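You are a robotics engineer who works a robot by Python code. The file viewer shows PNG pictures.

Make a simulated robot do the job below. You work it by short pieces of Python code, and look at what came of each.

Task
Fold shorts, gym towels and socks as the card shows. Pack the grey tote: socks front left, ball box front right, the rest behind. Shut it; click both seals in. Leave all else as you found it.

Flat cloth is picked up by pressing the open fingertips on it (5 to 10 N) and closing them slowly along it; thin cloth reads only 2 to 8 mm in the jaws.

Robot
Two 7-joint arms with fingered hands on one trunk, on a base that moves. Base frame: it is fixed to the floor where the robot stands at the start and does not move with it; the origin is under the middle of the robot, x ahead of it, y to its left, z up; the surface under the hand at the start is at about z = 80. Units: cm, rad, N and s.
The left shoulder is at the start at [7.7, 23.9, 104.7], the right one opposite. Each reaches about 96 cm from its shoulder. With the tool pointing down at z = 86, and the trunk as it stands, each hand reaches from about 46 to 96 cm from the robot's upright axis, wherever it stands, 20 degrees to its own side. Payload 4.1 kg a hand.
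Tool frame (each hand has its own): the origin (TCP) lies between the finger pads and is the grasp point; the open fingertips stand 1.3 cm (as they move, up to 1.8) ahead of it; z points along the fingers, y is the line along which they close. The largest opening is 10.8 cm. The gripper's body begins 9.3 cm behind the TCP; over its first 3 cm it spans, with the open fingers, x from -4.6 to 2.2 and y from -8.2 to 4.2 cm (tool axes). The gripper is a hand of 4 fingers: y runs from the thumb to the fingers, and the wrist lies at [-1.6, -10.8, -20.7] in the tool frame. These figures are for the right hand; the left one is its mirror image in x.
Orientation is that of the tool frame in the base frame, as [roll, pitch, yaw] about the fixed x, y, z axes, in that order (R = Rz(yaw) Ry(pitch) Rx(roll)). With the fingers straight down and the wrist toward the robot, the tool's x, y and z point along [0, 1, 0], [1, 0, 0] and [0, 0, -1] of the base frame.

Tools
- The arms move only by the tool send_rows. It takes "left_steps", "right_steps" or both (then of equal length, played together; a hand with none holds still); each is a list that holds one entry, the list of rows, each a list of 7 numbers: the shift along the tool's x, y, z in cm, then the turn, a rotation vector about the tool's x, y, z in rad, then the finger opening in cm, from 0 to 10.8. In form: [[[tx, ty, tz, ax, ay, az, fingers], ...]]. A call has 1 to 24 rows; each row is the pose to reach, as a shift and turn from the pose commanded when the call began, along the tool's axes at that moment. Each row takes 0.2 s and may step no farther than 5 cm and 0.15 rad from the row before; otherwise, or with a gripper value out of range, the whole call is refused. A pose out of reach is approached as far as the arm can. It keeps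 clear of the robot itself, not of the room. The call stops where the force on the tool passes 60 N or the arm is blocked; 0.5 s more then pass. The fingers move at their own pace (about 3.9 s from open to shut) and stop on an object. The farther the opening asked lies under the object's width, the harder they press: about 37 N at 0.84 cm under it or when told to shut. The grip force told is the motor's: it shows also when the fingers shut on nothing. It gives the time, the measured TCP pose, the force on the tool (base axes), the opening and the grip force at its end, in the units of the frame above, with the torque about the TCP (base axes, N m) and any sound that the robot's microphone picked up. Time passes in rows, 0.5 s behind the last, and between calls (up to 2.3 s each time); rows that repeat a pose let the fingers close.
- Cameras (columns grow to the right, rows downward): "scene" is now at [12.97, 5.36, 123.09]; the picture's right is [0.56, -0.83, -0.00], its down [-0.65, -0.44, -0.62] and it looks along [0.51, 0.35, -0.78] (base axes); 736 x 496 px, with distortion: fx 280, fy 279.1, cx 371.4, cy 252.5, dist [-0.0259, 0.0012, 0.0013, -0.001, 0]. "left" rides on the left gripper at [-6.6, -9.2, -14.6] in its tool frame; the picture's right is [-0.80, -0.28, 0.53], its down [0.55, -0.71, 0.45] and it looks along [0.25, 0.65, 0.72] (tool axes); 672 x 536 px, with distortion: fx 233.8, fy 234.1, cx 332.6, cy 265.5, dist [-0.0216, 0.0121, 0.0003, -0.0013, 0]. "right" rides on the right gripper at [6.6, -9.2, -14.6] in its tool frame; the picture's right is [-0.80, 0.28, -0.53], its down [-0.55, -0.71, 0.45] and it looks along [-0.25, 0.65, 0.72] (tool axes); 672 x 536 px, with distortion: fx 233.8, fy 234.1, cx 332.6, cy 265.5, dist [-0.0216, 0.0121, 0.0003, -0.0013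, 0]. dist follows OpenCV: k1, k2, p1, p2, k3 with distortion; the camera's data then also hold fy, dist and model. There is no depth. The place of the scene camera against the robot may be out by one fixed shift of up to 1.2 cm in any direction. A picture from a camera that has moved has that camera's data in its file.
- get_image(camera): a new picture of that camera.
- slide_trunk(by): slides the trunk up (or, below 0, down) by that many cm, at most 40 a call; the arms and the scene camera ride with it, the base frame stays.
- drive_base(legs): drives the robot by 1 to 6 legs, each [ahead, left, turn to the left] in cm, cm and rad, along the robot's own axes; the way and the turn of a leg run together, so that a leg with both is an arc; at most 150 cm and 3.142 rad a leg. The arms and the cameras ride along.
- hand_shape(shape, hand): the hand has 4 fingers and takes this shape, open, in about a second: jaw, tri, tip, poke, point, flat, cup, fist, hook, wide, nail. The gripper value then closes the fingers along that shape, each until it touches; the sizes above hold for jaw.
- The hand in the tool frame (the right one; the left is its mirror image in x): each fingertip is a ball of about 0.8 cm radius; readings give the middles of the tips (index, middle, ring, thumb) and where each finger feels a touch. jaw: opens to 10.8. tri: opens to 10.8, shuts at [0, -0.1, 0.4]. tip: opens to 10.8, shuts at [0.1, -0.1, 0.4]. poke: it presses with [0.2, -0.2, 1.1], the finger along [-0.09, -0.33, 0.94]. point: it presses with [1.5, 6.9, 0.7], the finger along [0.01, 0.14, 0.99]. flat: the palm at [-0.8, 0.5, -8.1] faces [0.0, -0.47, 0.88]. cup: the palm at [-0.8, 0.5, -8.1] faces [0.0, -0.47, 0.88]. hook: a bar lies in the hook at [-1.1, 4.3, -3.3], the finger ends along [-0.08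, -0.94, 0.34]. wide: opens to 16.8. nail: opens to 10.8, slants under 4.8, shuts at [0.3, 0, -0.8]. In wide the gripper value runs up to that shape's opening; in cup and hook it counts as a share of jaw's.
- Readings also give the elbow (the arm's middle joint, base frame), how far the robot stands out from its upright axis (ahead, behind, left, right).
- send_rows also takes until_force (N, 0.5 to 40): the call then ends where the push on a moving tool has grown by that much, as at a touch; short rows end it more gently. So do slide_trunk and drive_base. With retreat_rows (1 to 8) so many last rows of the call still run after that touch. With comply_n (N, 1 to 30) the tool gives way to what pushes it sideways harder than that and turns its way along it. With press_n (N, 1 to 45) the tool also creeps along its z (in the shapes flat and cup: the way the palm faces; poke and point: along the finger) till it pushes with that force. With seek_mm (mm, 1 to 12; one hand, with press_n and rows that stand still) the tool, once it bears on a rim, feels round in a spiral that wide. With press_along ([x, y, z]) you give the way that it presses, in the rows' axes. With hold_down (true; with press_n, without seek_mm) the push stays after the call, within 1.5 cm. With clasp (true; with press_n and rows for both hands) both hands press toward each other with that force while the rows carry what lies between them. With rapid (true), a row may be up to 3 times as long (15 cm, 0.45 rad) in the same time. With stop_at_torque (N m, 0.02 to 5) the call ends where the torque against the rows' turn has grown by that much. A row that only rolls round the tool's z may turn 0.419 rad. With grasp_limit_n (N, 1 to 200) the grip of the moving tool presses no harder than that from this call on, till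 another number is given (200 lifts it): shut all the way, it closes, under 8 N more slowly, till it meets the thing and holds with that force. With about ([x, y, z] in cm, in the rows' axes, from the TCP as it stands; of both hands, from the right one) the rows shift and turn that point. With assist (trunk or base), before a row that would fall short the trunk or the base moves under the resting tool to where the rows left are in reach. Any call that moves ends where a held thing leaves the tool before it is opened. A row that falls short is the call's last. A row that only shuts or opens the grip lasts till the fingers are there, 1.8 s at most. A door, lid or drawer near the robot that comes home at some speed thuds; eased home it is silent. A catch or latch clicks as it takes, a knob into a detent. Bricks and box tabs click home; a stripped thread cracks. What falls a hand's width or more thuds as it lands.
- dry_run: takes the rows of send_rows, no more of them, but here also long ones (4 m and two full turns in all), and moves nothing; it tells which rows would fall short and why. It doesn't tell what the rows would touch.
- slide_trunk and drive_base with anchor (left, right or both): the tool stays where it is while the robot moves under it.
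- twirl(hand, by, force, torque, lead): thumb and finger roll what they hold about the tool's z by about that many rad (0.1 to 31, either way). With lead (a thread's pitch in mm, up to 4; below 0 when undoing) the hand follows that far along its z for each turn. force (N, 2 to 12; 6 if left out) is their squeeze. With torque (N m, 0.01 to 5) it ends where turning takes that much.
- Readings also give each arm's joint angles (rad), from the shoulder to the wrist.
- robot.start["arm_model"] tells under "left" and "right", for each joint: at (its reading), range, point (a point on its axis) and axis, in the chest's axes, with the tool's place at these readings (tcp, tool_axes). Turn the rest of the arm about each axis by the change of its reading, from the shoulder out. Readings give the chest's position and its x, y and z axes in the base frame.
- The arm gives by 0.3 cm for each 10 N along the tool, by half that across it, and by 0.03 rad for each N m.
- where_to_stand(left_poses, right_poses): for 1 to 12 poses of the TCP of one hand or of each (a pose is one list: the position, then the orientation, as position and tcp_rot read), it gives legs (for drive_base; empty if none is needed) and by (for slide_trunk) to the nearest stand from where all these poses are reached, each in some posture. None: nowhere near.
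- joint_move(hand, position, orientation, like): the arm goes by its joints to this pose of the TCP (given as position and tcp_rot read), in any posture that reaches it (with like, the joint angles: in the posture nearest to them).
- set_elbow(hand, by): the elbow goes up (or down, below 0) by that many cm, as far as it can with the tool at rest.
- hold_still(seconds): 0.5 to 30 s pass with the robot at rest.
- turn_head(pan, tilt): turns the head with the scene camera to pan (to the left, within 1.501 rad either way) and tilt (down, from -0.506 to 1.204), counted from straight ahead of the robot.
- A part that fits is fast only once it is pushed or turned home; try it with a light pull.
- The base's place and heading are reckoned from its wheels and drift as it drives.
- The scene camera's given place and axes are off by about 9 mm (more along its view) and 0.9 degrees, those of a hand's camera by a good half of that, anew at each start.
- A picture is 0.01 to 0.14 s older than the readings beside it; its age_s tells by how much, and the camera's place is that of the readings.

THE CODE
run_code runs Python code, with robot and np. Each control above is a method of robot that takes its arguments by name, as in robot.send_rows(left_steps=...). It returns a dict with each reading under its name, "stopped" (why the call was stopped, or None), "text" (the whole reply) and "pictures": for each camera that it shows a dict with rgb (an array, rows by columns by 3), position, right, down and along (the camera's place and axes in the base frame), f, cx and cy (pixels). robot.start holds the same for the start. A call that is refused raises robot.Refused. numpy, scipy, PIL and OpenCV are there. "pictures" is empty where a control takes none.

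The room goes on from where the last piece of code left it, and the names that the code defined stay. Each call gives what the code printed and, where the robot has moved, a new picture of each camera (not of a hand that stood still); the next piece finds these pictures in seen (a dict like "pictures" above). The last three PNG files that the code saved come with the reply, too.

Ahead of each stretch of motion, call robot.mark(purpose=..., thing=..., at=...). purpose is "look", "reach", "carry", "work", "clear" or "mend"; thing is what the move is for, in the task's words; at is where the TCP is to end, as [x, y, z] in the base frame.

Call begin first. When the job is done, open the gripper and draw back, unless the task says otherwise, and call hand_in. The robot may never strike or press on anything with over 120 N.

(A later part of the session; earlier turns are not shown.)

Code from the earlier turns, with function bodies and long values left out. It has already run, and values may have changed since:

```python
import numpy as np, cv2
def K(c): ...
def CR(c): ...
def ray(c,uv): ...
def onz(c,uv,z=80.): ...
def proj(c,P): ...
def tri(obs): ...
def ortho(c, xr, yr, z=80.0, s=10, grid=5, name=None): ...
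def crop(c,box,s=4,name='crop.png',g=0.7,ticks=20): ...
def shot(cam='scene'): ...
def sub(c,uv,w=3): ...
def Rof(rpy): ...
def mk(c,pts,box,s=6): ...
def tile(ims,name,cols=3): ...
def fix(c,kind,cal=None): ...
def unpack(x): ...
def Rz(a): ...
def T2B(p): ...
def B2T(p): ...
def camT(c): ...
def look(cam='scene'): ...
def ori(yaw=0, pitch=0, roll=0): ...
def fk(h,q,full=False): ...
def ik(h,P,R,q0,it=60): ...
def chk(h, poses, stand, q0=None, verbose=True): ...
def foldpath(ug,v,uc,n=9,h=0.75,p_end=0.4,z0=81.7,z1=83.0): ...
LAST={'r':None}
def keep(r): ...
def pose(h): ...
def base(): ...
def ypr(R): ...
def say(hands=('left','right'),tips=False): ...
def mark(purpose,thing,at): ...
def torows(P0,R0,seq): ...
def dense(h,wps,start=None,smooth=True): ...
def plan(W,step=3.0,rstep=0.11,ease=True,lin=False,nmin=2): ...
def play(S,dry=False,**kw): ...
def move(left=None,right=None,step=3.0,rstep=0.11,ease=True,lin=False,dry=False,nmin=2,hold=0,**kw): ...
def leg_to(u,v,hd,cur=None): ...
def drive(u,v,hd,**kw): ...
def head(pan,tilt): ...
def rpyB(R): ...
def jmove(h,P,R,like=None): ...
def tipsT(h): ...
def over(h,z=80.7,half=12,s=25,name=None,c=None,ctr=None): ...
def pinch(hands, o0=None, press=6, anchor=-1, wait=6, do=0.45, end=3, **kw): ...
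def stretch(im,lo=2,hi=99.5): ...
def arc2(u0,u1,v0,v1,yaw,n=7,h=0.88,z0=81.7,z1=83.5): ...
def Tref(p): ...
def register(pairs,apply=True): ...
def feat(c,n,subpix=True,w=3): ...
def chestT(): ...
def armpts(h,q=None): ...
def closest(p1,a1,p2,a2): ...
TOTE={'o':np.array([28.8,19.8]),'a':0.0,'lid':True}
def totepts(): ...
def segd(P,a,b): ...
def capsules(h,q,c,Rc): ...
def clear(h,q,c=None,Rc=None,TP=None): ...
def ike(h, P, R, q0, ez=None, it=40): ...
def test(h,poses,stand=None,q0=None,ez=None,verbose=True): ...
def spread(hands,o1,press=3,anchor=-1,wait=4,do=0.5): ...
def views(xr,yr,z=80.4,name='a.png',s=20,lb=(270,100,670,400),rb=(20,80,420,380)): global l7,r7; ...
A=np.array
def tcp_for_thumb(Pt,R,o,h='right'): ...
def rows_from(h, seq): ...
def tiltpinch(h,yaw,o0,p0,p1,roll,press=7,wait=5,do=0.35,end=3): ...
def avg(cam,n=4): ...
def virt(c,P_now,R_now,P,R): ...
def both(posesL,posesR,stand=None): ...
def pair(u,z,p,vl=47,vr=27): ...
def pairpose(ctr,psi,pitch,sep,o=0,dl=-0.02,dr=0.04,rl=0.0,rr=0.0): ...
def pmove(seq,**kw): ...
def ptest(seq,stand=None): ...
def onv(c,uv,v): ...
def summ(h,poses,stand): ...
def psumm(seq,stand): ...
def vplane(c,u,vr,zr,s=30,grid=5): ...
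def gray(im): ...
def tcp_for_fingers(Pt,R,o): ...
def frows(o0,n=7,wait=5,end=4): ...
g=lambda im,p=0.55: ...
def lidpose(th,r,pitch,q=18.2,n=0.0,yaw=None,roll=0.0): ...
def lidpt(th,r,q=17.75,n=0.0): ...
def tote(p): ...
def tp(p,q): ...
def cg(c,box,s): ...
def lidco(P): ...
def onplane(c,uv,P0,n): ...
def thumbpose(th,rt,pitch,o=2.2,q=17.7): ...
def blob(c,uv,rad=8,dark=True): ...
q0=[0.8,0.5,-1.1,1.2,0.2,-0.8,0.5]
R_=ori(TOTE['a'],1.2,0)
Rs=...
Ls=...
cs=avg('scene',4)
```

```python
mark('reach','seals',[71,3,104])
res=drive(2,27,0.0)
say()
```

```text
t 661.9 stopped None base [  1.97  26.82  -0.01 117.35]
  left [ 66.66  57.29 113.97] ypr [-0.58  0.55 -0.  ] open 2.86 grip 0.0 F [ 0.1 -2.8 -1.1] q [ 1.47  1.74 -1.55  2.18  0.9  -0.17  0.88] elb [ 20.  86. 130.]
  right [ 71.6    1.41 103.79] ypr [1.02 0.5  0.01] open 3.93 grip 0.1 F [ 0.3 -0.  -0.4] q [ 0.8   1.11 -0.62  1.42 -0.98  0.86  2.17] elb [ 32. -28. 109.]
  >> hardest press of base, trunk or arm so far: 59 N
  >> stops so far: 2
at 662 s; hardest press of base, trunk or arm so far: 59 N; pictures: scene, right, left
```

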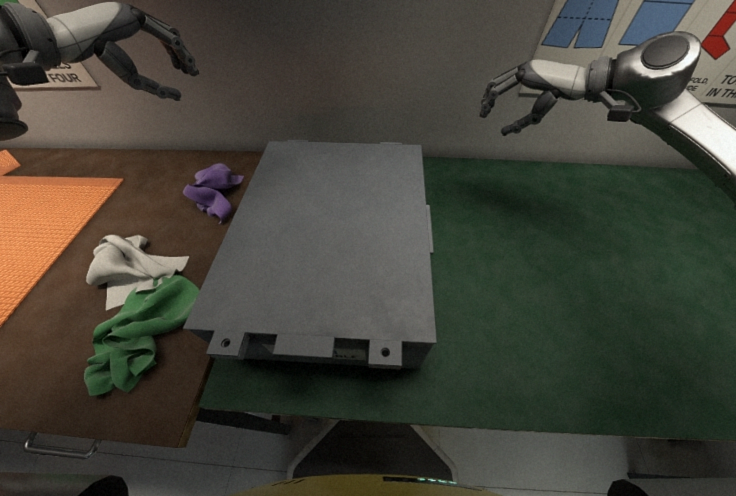

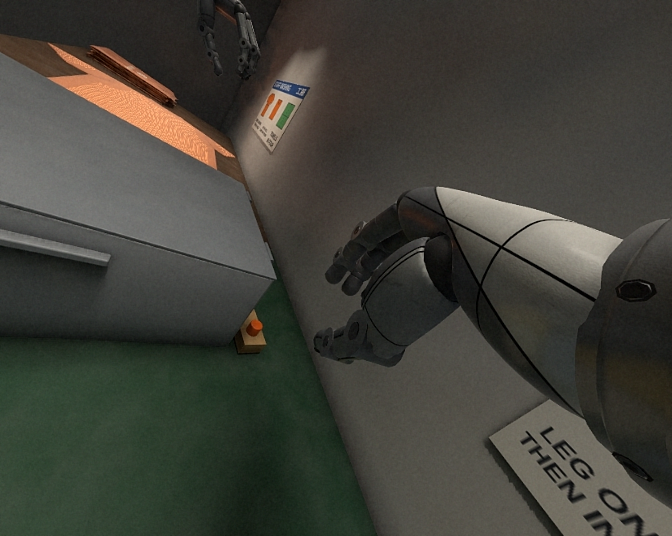

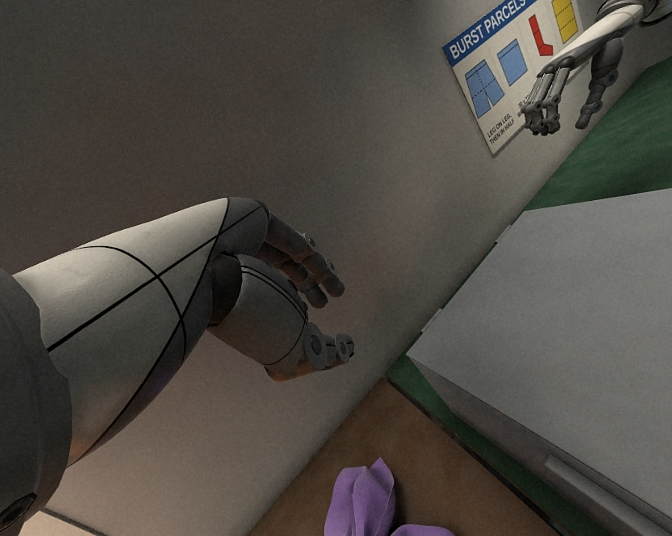

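```python
cs=avg('scene',4);cr=avg('right',6);CRa=cr
a=ortho(cs,(24,82),(10,58),z=95.5,s=16);b=ortho(cr,(50,92),(6,40),z=80.05,s=22)
tile([stretch(a),stretch(b)],'o.png',2)
tile([cg(cr,(215,255,300,365),10)],'h.png',1)
```

```text
at 662 s; hardest press of base, trunk or arm so far: 59 N; pictures: o.png, crop.png, h.png
```

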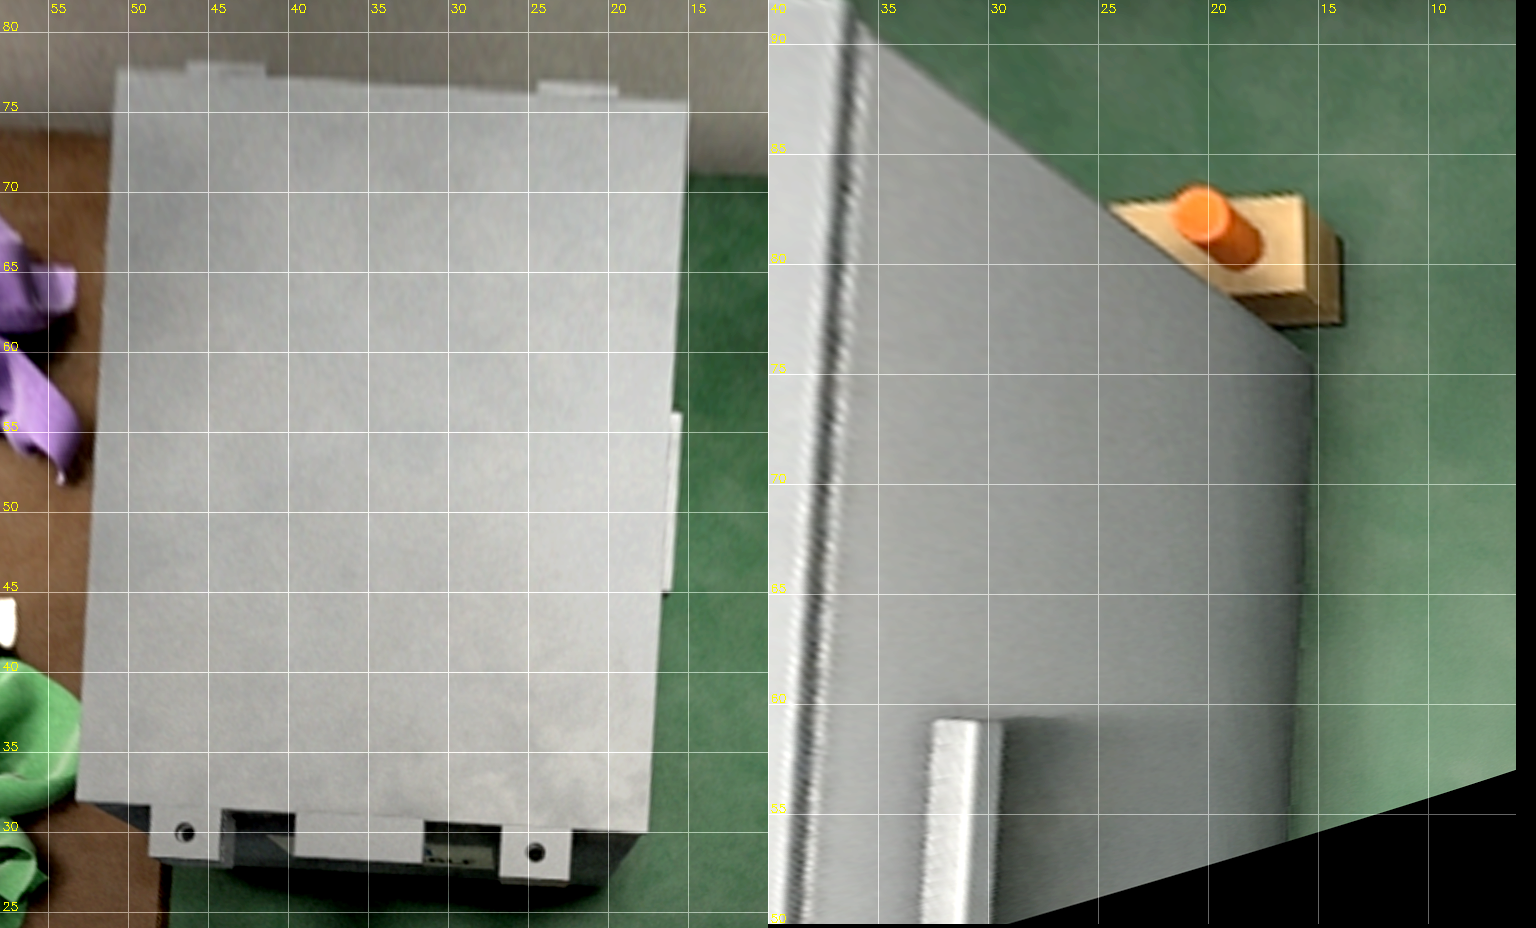

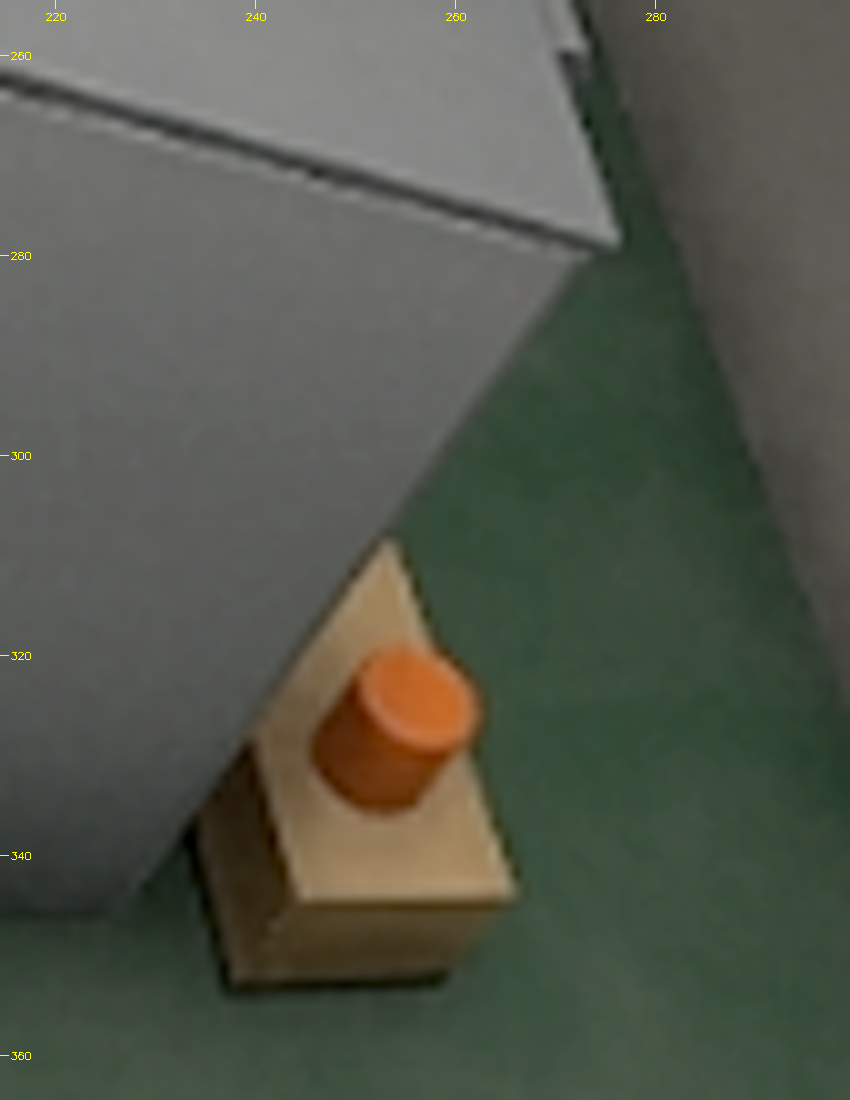

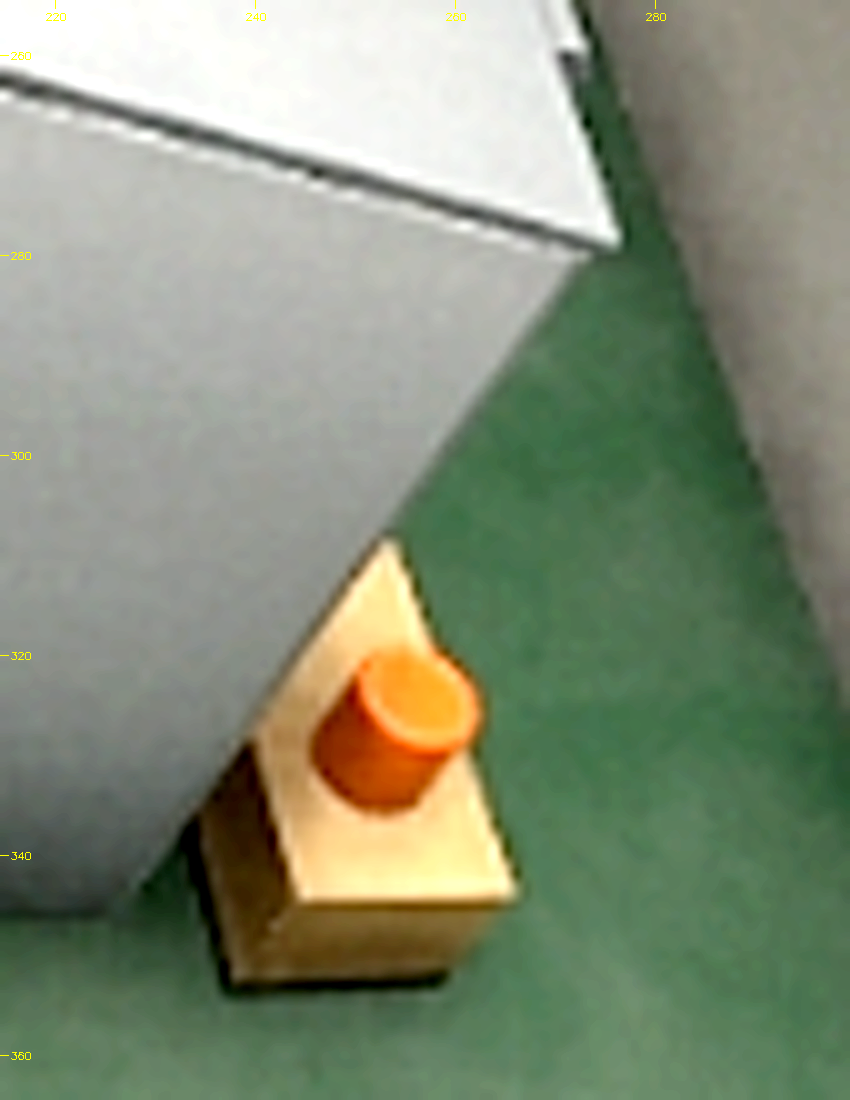

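```python
import inspect
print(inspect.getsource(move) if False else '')
print(TOTE)
TOTE['o']=(30.05,17.5); TOTE['a']=-0.054
print(base()); say()
cs=look('scene'); cr=look('right'); cl=look('left')
from PIL import Image
Image.fromarray(cs['rgb']).resize((1472,992)).save('s.png')
Image.fromarray(cr['rgb']).resize((1344,1072)).save('r.png')
Image.fromarray(cl['rgb']).resize((1344,1072)).save('l.png')
```

```text
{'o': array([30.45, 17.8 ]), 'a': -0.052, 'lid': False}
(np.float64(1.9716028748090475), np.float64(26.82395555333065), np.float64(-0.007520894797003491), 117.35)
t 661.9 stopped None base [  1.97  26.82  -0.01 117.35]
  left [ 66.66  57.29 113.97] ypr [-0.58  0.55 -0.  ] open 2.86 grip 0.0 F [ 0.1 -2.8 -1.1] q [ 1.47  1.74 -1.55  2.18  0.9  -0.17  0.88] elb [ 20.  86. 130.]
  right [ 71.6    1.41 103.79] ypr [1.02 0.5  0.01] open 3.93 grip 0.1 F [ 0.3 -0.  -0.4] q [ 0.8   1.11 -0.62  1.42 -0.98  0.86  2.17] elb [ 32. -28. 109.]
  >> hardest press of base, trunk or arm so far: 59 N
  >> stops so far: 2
at 662 s; hardest press of base, trunk or arm so far: 59 N; pictures: s.png, r.png, l.png
```

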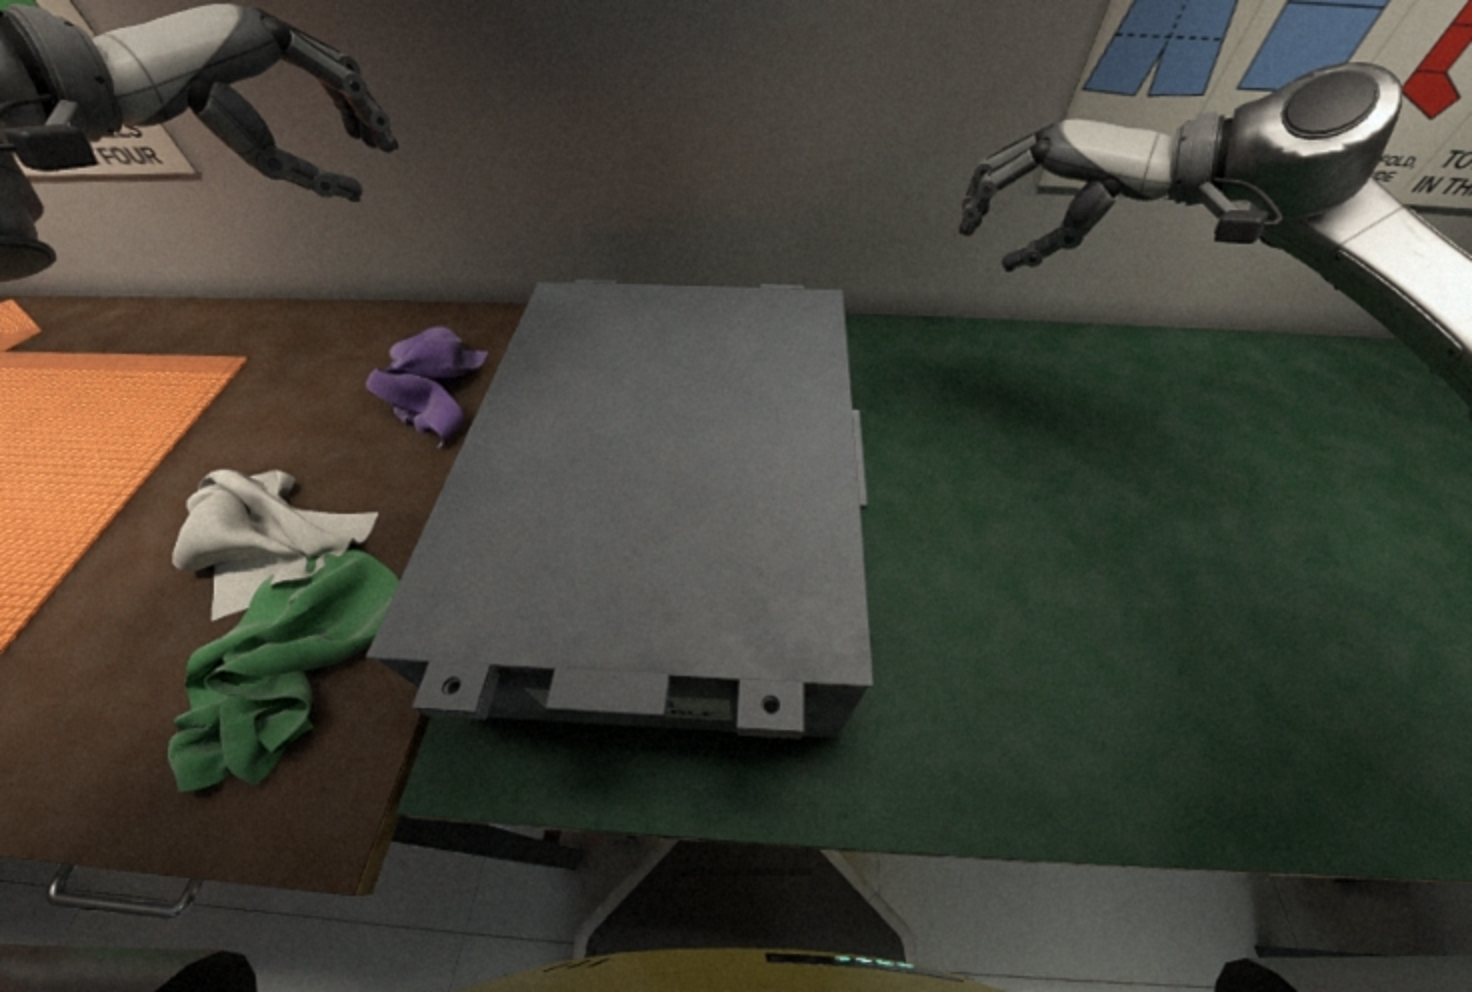

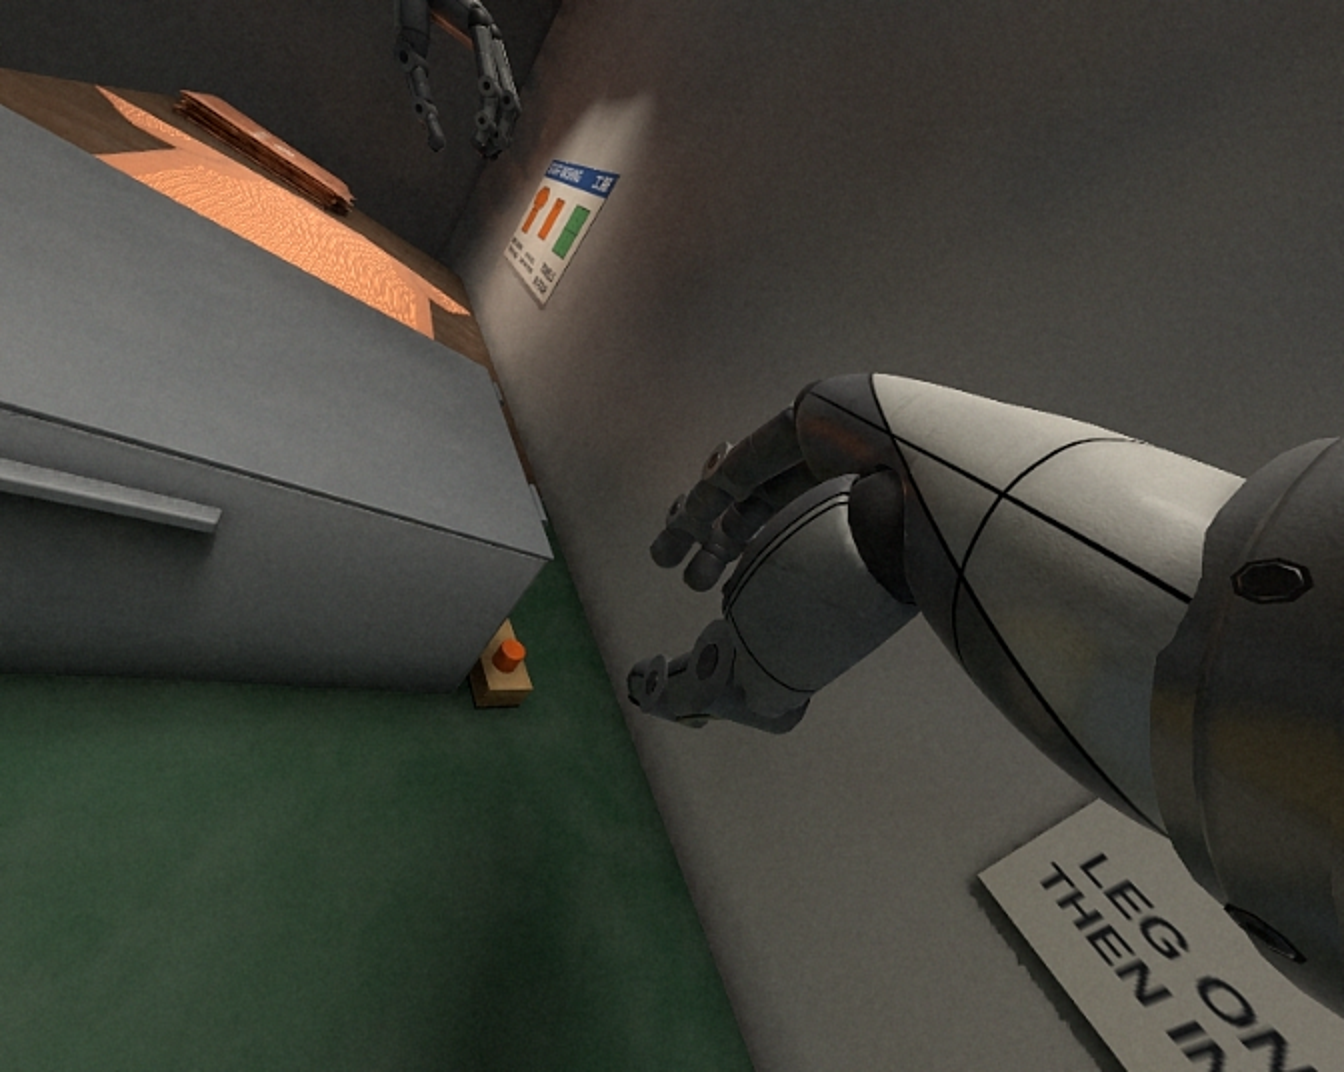

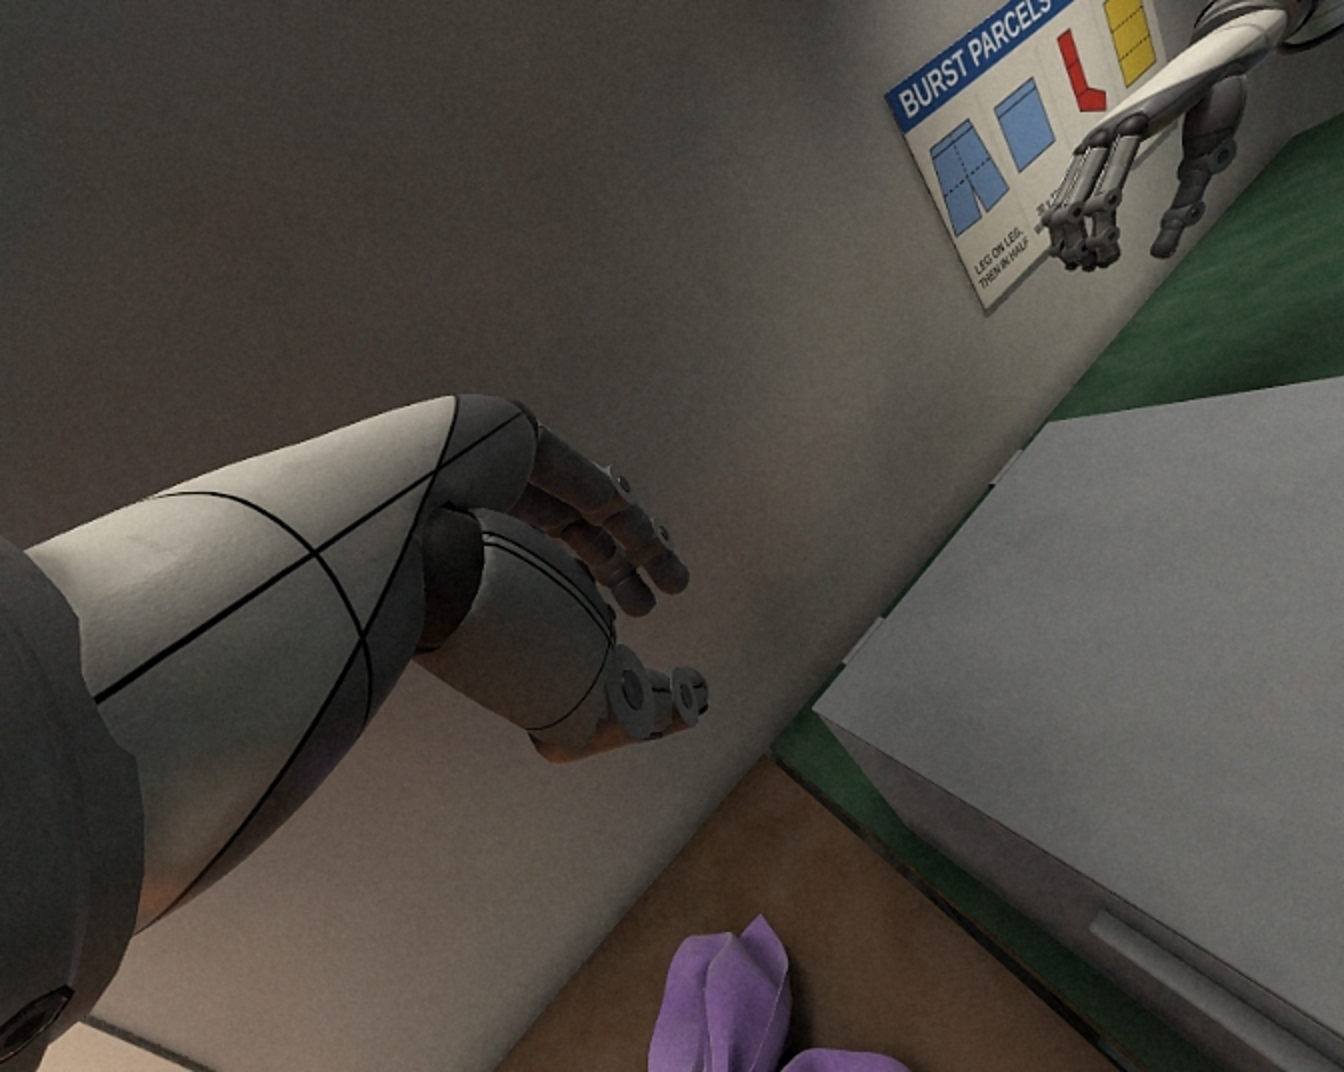

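```python
for P,R in [((79,8,94),ori(1.5,0.3,0)),((79.3,16.7,90),ori(1.5,0.2,0)),((79.3,16.7,84.5),ori(1.5,0.1,0)),((79.5,24,84.5),ori(1.5,0.1,0))]:
    print(P)
    try:
        o=move(right=[(A(P),R,4)],dry=True)
        print(o if isinstance(o,str) else (o or {}).get('text'))
    except Exception as e: print('E',e)
```

```text
(79, 8, 94)
every row is in reach
right fingertips at the last pose, as now bent (base frame): [[76.2, 23.0, 94.6], [78.1, 23.1, 94.6], [79.9, 23.2, 95.0], [77.8, 17.8, 93.0]]
None
(79.3, 16.7, 90)
every row is in reach
right fingertips at the last pose, as now bent (base frame): [[75.2, 31.7, 90.3], [77.1, 31.8, 90.3], [78.9, 31.9, 90.7], [76.8, 26.3, 89.3]]
None
(79.3, 16.7, 84.5)
every row is in reach
right fingertips at the last pose, as now bent (base frame): [[75.2, 31.7, 84.5], [77.1, 31.8, 84.5], [78.9, 32.0, 84.9], [76.8, 26.2, 84.1]]
None
(79.5, 24, 84.5)
every row is in reach
right fingertips at the last pose, as now bent (base frame): [[74.3, 38.9, 84.5], [76.2, 39.0, 84.5], [77.9, 39.2, 84.9], [75.8, 33.5, 84.1]]
None
at 662 s; hardest press of base, trunk or arm so far: 59 N; pictures: scene
```

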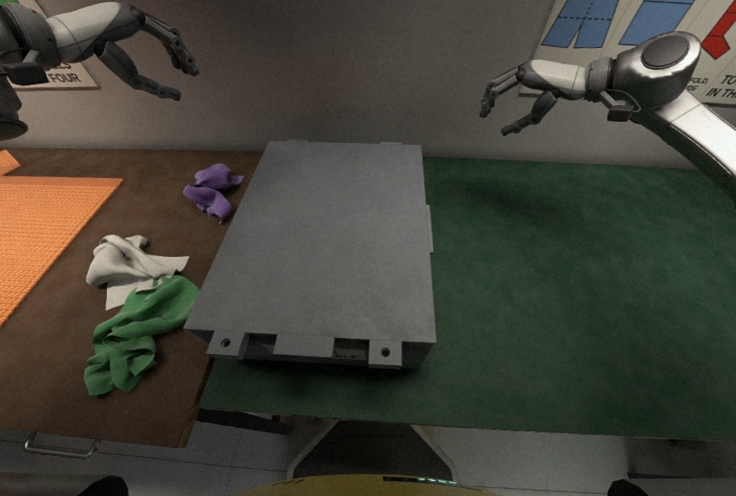

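```python
mark('reach','first seal',(79.2,8.5,93))
move(right=[(A((79.2,8.5,93)),ori(1.5,0.3,0),4)],step=2.5,rstep=0.08)
say(tips=True)
CRb=avg('right',4)
Image.fromarray(CRb['rgb'].astype(np.uint8)).resize((1344,1072),Image.LANCZOS).save('r.png')
```

```text
t 664.2 stopped None base [  1.92  26.84  -0.01 117.35]
  left [ 66.44  57.47 114.04] ypr [-0.58  0.55 -0.  ] open 2.86 grip 0.0 F [-1.3 -3.3 -1.2] q [ 1.47  1.73 -1.55  2.18  0.9  -0.17  0.88] elb [ 20.  86. 130.]
    tips [[-0.95, 2.19, 0.33], [1.03, 2.24, 0.4], [2.77, 2.31, 0.02], [0.12, -2.42, 0.34]]
  right [79.1   8.69 93.12] ypr [1.5 0.3 0. ] open 3.93 grip 0.1 F [ 0.3 -0.2  1.3] q [ 1.17  0.62 -0.89  0.49 -0.97  1.42  1.54] elb [ 46. -10. 110.]
    tips [[0.95, 2.74, 0.51], [-0.97, 2.72, 0.39], [-2.89, 2.82, -0.02], [-0.21, -2.79, 0.29]]
  >> right joints allow a turn about the tool's z of: [1.047, -0.175]
  >> hardest press of base, trunk or arm so far: 59 N
  >> stops so far: 2
at 664 s; hardest press of base, trunk or arm so far: 59 N; pictures: scene, right, r.png
```

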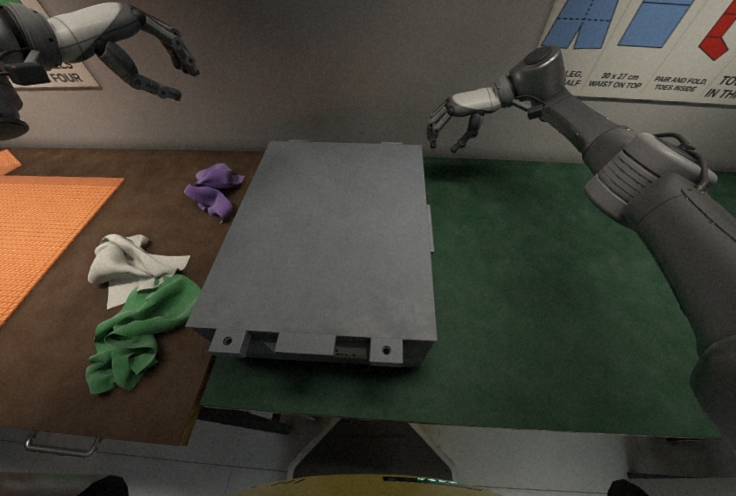

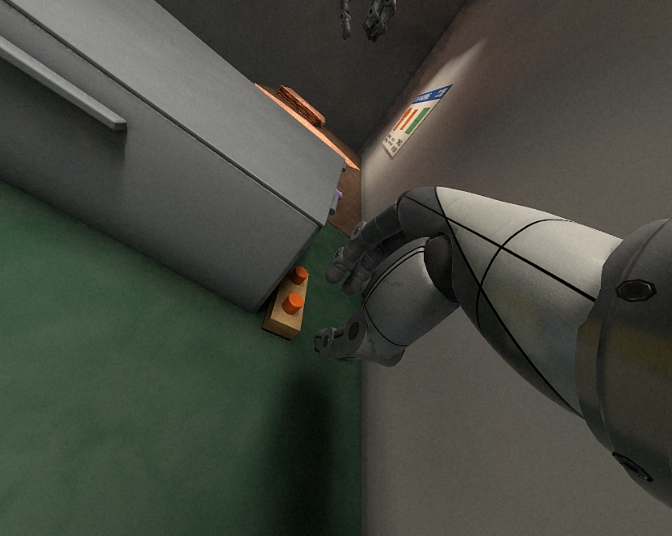

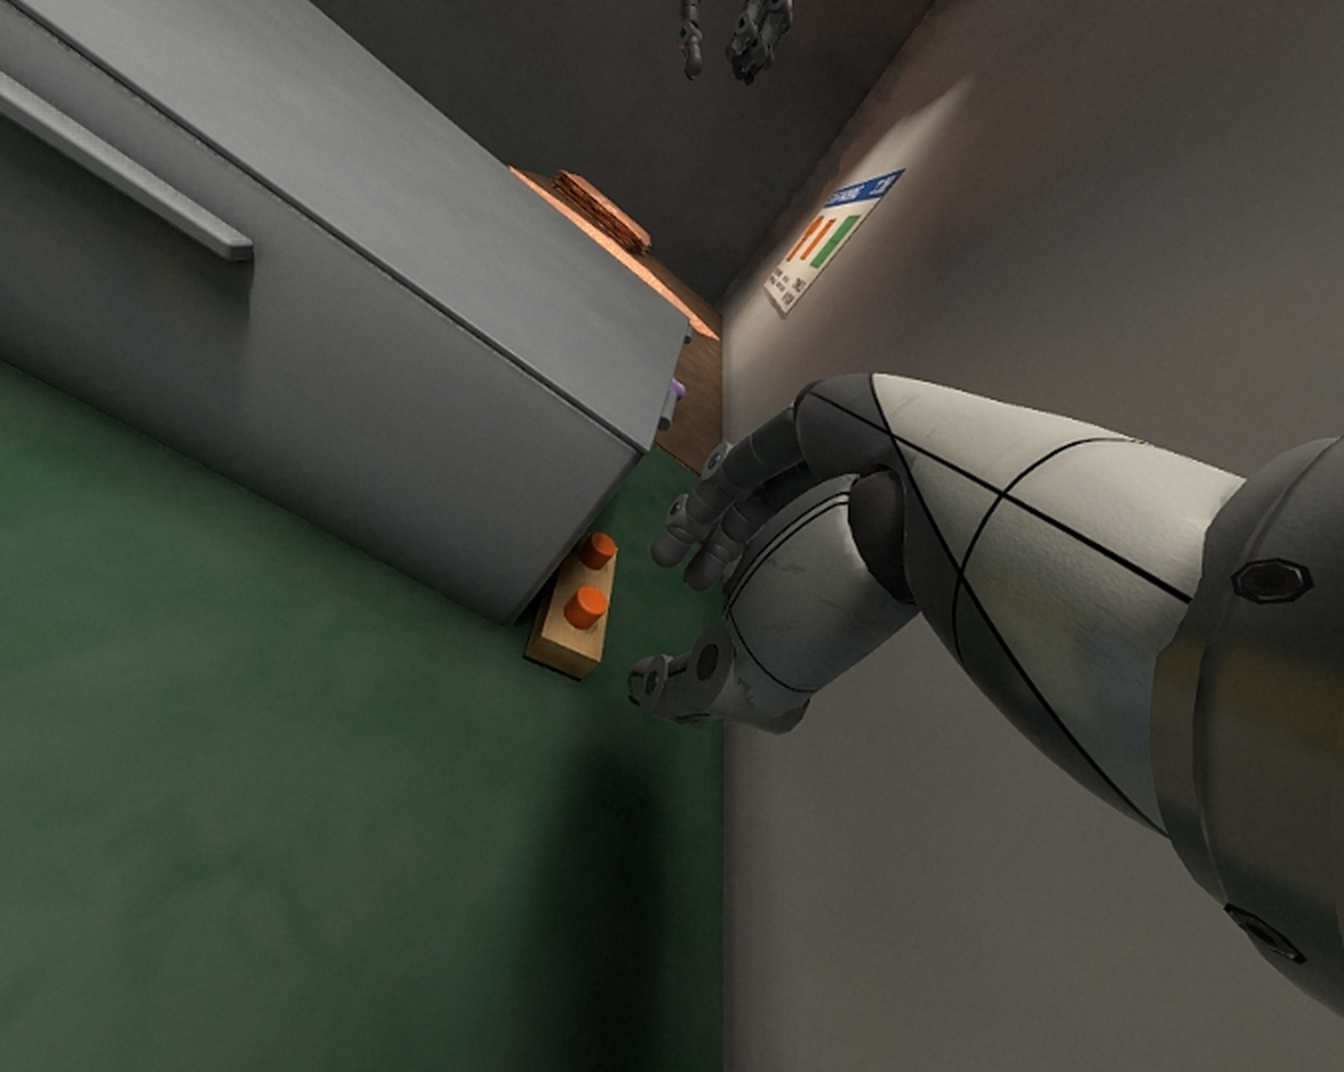

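```python
def cropg(cam,box,s,name,step=5):
    import cv2
    x0,y0,x1,y1=box
    im=np.clip(cam['rgb'][y0:y1,x0:x1].astype(float),0,255)
    im=(255*(im/255)**0.7).astype(np.uint8)
    im=cv2.resize(im,None,fx=s,fy=s,interpolation=cv2.INTER_CUBIC)
    im=np.ascontiguousarray(im)
    for x in range((x0+step-1)//step*step,x1,step):
        X=int((x-x0+0.5)*s); cv2.line(im,(X,0),(X,8),(255,255,255),1)
        if x%10==0: cv2.putText(im,str(x),(X-14,22),0,0.45,(255,255,0),1)
    for y in range((y0+step-1)//step*step,y1,step):
        Y=int((y-y0+0.5)*s); cv2.line(im,(0,Y),(8,Y),(255,255,255),1)
        if y%10==0: cv2.putText(im,str(y),(10,Y+5),0,0.45,(255,255,0),1)
    if name: Image.fromarray(im).save(name)
    return im
cropg(CRb,(245,255,325,350),12,'a.png'); cropg(CRa,(220,290,290,365),14,'b.png')
print(CRa['position'],CRb['position'])
```

```text
[ 58.29  -8.27 111.79] [ 71.95  -4.18 103.97]
at 664 s; hardest press of base, trunk or arm so far: 59 N; pictures: a.png, b.png
```

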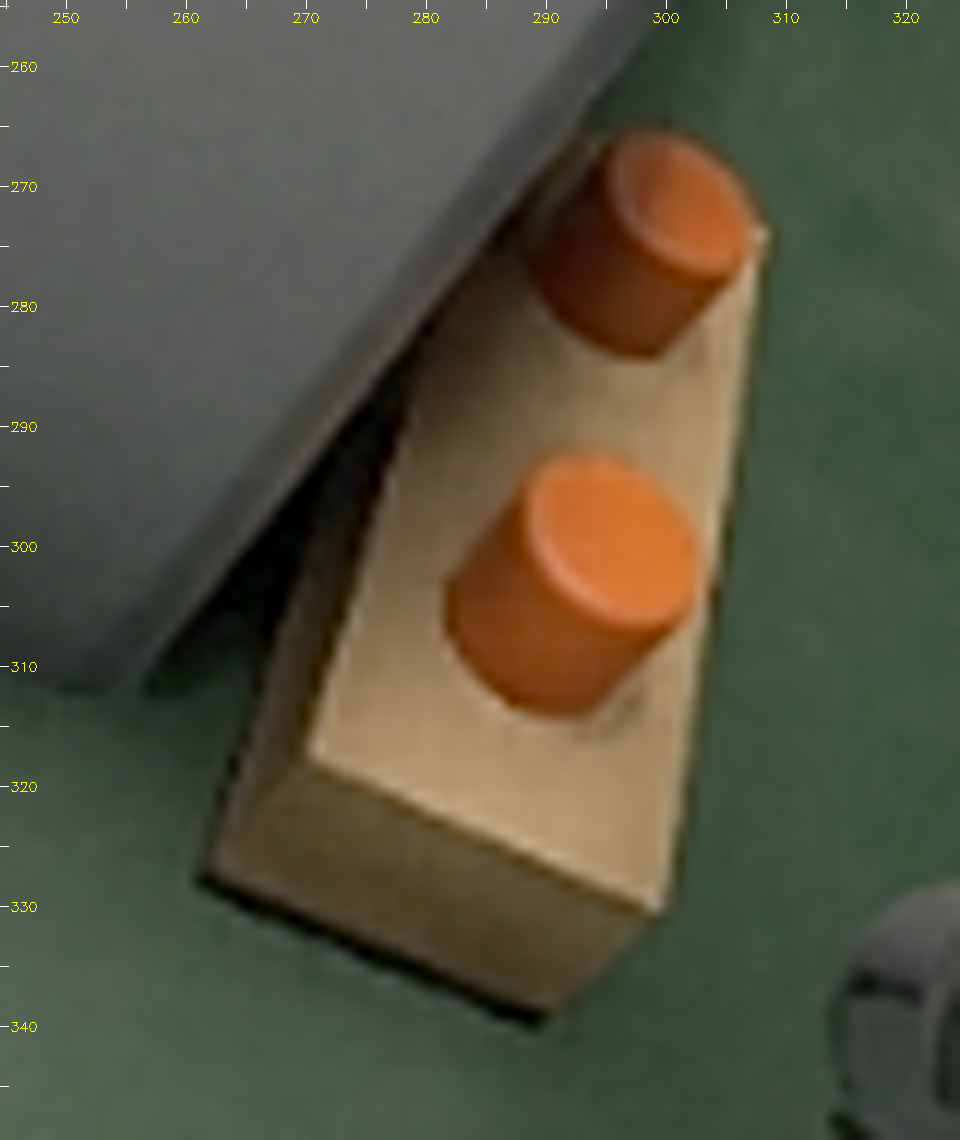

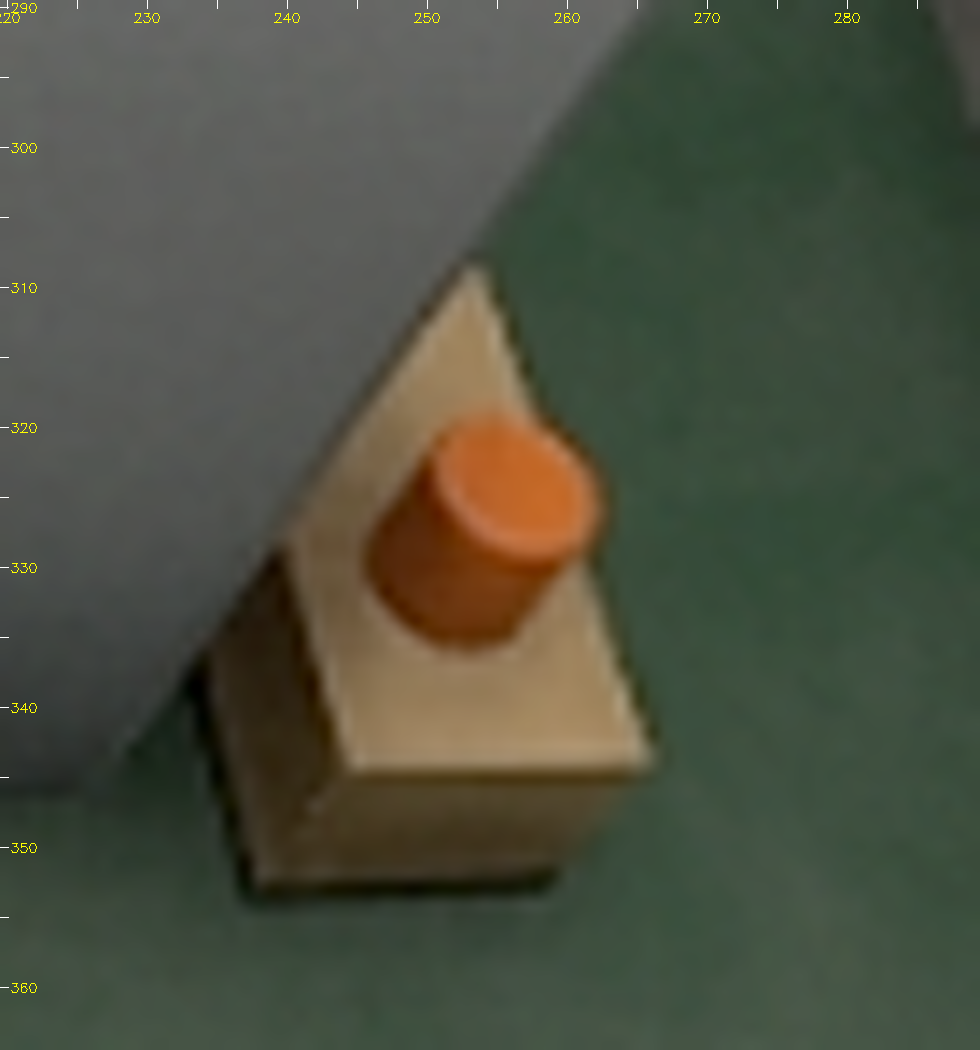

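```python
print('seal1 top',tri([(CRa,(256.3,324.2)),(CRb,(295.5,299.4))]))
print('blk top FR',tri([(CRa,(244.5,344.4)),(CRb,(270.4,317.4))]))
print('blk top RR',tri([(CRa,(266.2,344.0)),(CRb,(299.9,330.4))]))
print('blk bot FR',tri([(CRa,(237.8,352.7)),(CRb,(261.8,326.6))]))
print('blk bot RR',tri([(CRa,(258.8,351.6)),(CRb,(289.6,339.0))]))
print('lid corner',tri([(CRa,(276.3,278.3)),(CRb,(323.5,226))]))
for z in (84.5,85,85.5,86):
    print(z,onz(CRb,(295.5,299.4),z),onz(CRb,(301.3,271.5),z))
for z in (82.5,83,83.5):
    print(z,'far corner',onz(CRb,(308.5,274),z),onz(CRb,(299.9,330.4),z),onz(CRb,(270.4,317.4),z),'base1',onz(CRb,(289.0,307.2),z),'base2',onz(CRb,(295.5,278),z))
print('tote bottom corner',onz(CRb,(256,312),80.05))
```

```text
seal1 top (array([79.12, 16.62, 84.22]), [0.031211250528913503, 0.031211250528903493])
blk top FR (array([77.36, 13.92, 82.41]), [0.045581391596682, 0.04558139159667671])
blk top RR (array([81.3 , 14.05, 82.47]), [0.06453301142697047, 0.06453301142697311])
blk bot FR (array([77.29, 13.96, 80.22]), [0.04107639207516644, 0.041076392075170685])
blk bot RR (array([81.23, 14.22, 80.04]), [0.012513884240885748, 0.012513884240889174])
lid corner (array([75.98, 15.28, 95.2 ]), [0.03353152710993935, 0.033531527109915145])
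84.5 [[79.03 16.37 84.5 ]] [[78.81 21.85 84.5 ]]
85 [[78.85 15.84 85.  ]] [[78.63 21.18 85.  ]]
85.5 [[78.67 15.31 85.5 ]] [[78.46 20.52 85.5 ]]
86 [[78.49 14.79 86.  ]] [[78.28 19.85 86.  ]]
82.5 far corner [[80.78 24.91 82.5 ]] [[81.32 14.1  82.5 ]] [[77.35 13.91 82.5 ]] base1 [[79.18 16.67 82.5 ]] base2 [[78.91 22.44 82.5 ]]
83 far corner [[80.58 24.24 83.  ]] [[81.1  13.68 83.  ]] [[77.22 13.49 83.  ]] base1 [[79.01 16.19 83.  ]] base2 [[78.75 21.82 83.  ]]
83.5 far corner [[80.37 23.56 83.5 ]] [[80.88 13.25 83.5 ]] [[77.1  13.07 83.5 ]] base1 [[78.84 15.7  83.5 ]] base2 [[78.59 21.2  83.5 ]]
tote bottom corner [[76.   15.74 80.05]]
at 664 s; hardest press of base, trunk or arm so far: 59 N; pictures: none, as the robot has not moved
```

```python
S1=A((79.12,16.62,84.22)); S2=onz(CRb,(301.3,271.5),84.22)[0]; print(S2)
print(ori(1.52,0.05,0.15).round(2))
for nm,h,P,R in [('R s1 lean.1','right',(79.1,16.6,83.9),ori(1.52,0.05,0.1)),
               ('R s2 lean.2','right',(78.9,22.25,83.9),ori(1.52,0.05,0.2)),
               ('L s2 above','left',(80,23,99),ori(-1.6,0.05,-0.15)),
               ('L s2 lean.15','left',(78.9,22.25,83.9),ori(-1.6,0.05,-0.15)),
               ('L s2 lean.2','left',(78.9,22.25,83.9),ori(-1.62,0.05,-0.2))]:
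    print('==',nm)
    try: move(**{h:[(A(P),R,3.5)]},dry=True)
    except Exception as e: print('E',e)
print({k:v for k,v in LAST['r'].items() if k not in('pictures','text')}.keys())
print(LAST['r']['text'][:2500])
```

```text
[78.91 22.23 84.22]
[[-0.99  0.05 -0.15]
 [ 0.04  1.    0.06]
 [ 0.15  0.05 -0.99]]
== R s1 lean.1
every row is in reach
right fingertips at the last pose, as now bent (base frame): [[75.1, 31.4, 83.8], [77.0, 31.5, 83.6], [78.8, 31.8, 83.8], [76.8, 25.9, 83.5]]
== R s2 lean.2
right hand would fall short: row 6, 7, 8 (row 6: joint 3 at its end (1 is at the shoulder); short by 2.3 cm and 0.052 rad; the last pose is in reach with the trunk moved by -15.0 cm; with assist the robot looks for a place from which the rows are in reach)
right fingertips at the last pose, as now bent (base frame): [[74.0, 36.9, 83.9], [75.9, 37.0, 83.5], [77.7, 37.3, 83.5], [75.7, 31.5, 83.5]]
== L s2 above
left hand would fall short: row 15, 16 (row 15: the arm is stretched; short by 1.1 cm and 0.035 rad; no clear posture reaches the last pose from here; it does with the base 10.0 cm ahead and 0.0 to the left; it does with the tool turned by [0.07, -0.524, 0.017] rad about the base axes; with assist the robot looks for a place from which the rows are in reach)
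left fingertips at the last pose, as now bent (base frame): [[75.6, 32.8, 98.8], [77.4, 33.0, 98.5], [79.3, 33.2, 98.6], [76.0, 37.5, 98.5]]
== L s2 lean.15
left hand would fall short: row 18, 19 (row 18: the arm is stretched; short by 2.1 cm and 0.052 rad; no clear posture reaches the last pose from here; it does with the base 10.0 cm ahead and 0.0 to the left; it does with the tool turned by [0.07, -0.524, 0.017] rad about the base axes; with assist the robot looks for a place from which the rows are in reach)
left fingertips at the last pose, as now bent (base frame): [[74.6, 31.9, 83.7], [76.4, 32.1, 83.4], [78.3, 32.3, 83.5], [75.0, 36.6, 83.4]]
== L s2 lean.2
left hand would fall short: row 17, 18, 19 (row 17: the arm is stretched; short by 1.4 cm and 0.035 rad; no clear posture reaches the last pose from here; it does with the base 10.0 cm ahead and 0.0 to the left; it does with the tool turned by [0.052, -0.524, 0.017] rad about the base axes; with assist the robot looks for a place from which the rows are in reach)
left fingertips at the last pose, as now bent (base frame): [[74.5, 31.9, 83.7], [76.4, 32.1, 83.4], [78.2, 32.2, 83.4], [75.0, 36.6, 83.4]]
dict_keys(['stopped', 'time_s', 'left_position', 'left_tcp_rot', 'left_ft_force', 'left_wrist_torque', 'left_opening', 'left_gripper_force', 'left_shape', 'left_fingertips', 'left_joint angles', 'left_elbow', 'right_position', 'right_tcp_rot', 'right_ft_force', 'right_wrist_torque', 'right_opening', 'right_gripper_force', 'right_shape', 'right_fingertips', 'right_joint angles', 'right_elbow', "right joints allow a turn about the tool's z of", 'trunk travel left (down, up)', 'robot x, y, heading', 'stands out', 'chest position', 'chest axes', 'head pan, tilt', 'hardest press of base, trunk or arm so far', 'stops so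 far'])
time_s: 664.2
left_position: [57.41, 67.1, 114.04]
left_tcp_rot: [2.59, 0.003, 1.145]
left_ft_force: [-0.8, -3.5, -1.2]
left_wrist_torque: [0.24, -0.32, 0.34]
left_opening: 2.86
left_gripper_force: 0.0
left_shape: jaw
left_fingertips: [[-0.95, 2.19, 0.33], [1.03, 2.24, 0.4], [2.77, 2.31, 0.02], [0.12, -2.42, 0.34]]
left_joint angles: [1.468, 1.731, -1.552, 2.178, 0.901, -0.169, 0.88]
left_elbow: [7.2, 88.1, 129.6]
right_position: [77.52, 20.89, 93.12]
right_tcp_rot: [2.843, -0.002, -3.052]
right_ft_force: [0.3, -0.2, 1.3]
right_wrist_torque: [-0.26, -0.16, 0.01]
right_opening: 3.93
right_gripper_force: 0.1
right_shape: jaw
right_fingertips: [[0.95, 2.74, 0.51], [-0.97, 2.72, 0.39], [-2.89, 2.82, -0.02], [-0.21, -2.79, 0.29]]
right_joint angles: [1.173, 0.618, -0.888, 0.492, -0.967, 1.421, 1.538]
right_elbow: [47.7, -2.6, 109.5]
right joints allow a turn about the tool's z of: [1.047, -0.175]
trunk travel left (down, up): [-68.0, 26.0]
robot x, y, heading: [-1.54, 26.79, 0.149]
stands out: [82.0, 29.0, 68.0, 45.0]
chest position: [-0.82, 26.94, 117.35]
chest axes: [[0.9887, 0.1498, -0.0043], [-0.1498, 0.9887, -0.0007], [0.0042, 0.0013, 1.0]]
head pan, tilt: [0.002, 0.951]
hardest press of base, trunk or arm so far: 59 N
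stops so far: 2
at 664 s; hardest press of base, trunk or arm so far: 59 N; pictures: scene
```

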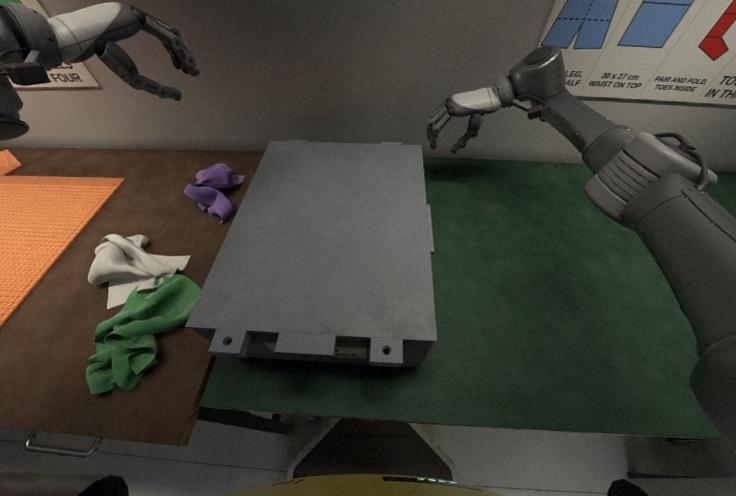

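```python
cropg(CRb,(305,150,365,240),12,'a.png'); cropg(CRa,(240,180,300,290),10,'b.png')
def tipsT(h):
    P,R=pose(h)[:2]
    return [P+R@A(t) for t in LAST['r'][h+'_fingertips']]
import cv2
def overlay(cam,pts,box,s,name,rad=None):
    im=cropg(cam,box,s,None)
    for p in pts:
        uv=np.ravel(proj(cam,A(p)))[:2]
        X=int((uv[0]-box[0]+0.5)*s); Y=int((uv[1]-box[1]+0.5)*s)
        cv2.circle(im,(X,Y),2,(0,255,255),-1)
        if rad:
            d=np.dot(A(p)-cam['position'],cam['along'])
            cv2.circle(im,(X,Y),int(rad*cam['f']/d*s),(0,255,0),1)
    if name: Image.fromarray(im).save(name)
    return im
overlay(CRb,tipsT('right'),(300,230,400,370),8,'c.png',0.8);
```

```text
at 664 s; hardest press of base, trunk or arm so far: 59 N; pictures: a.png, b.png, c.png
```

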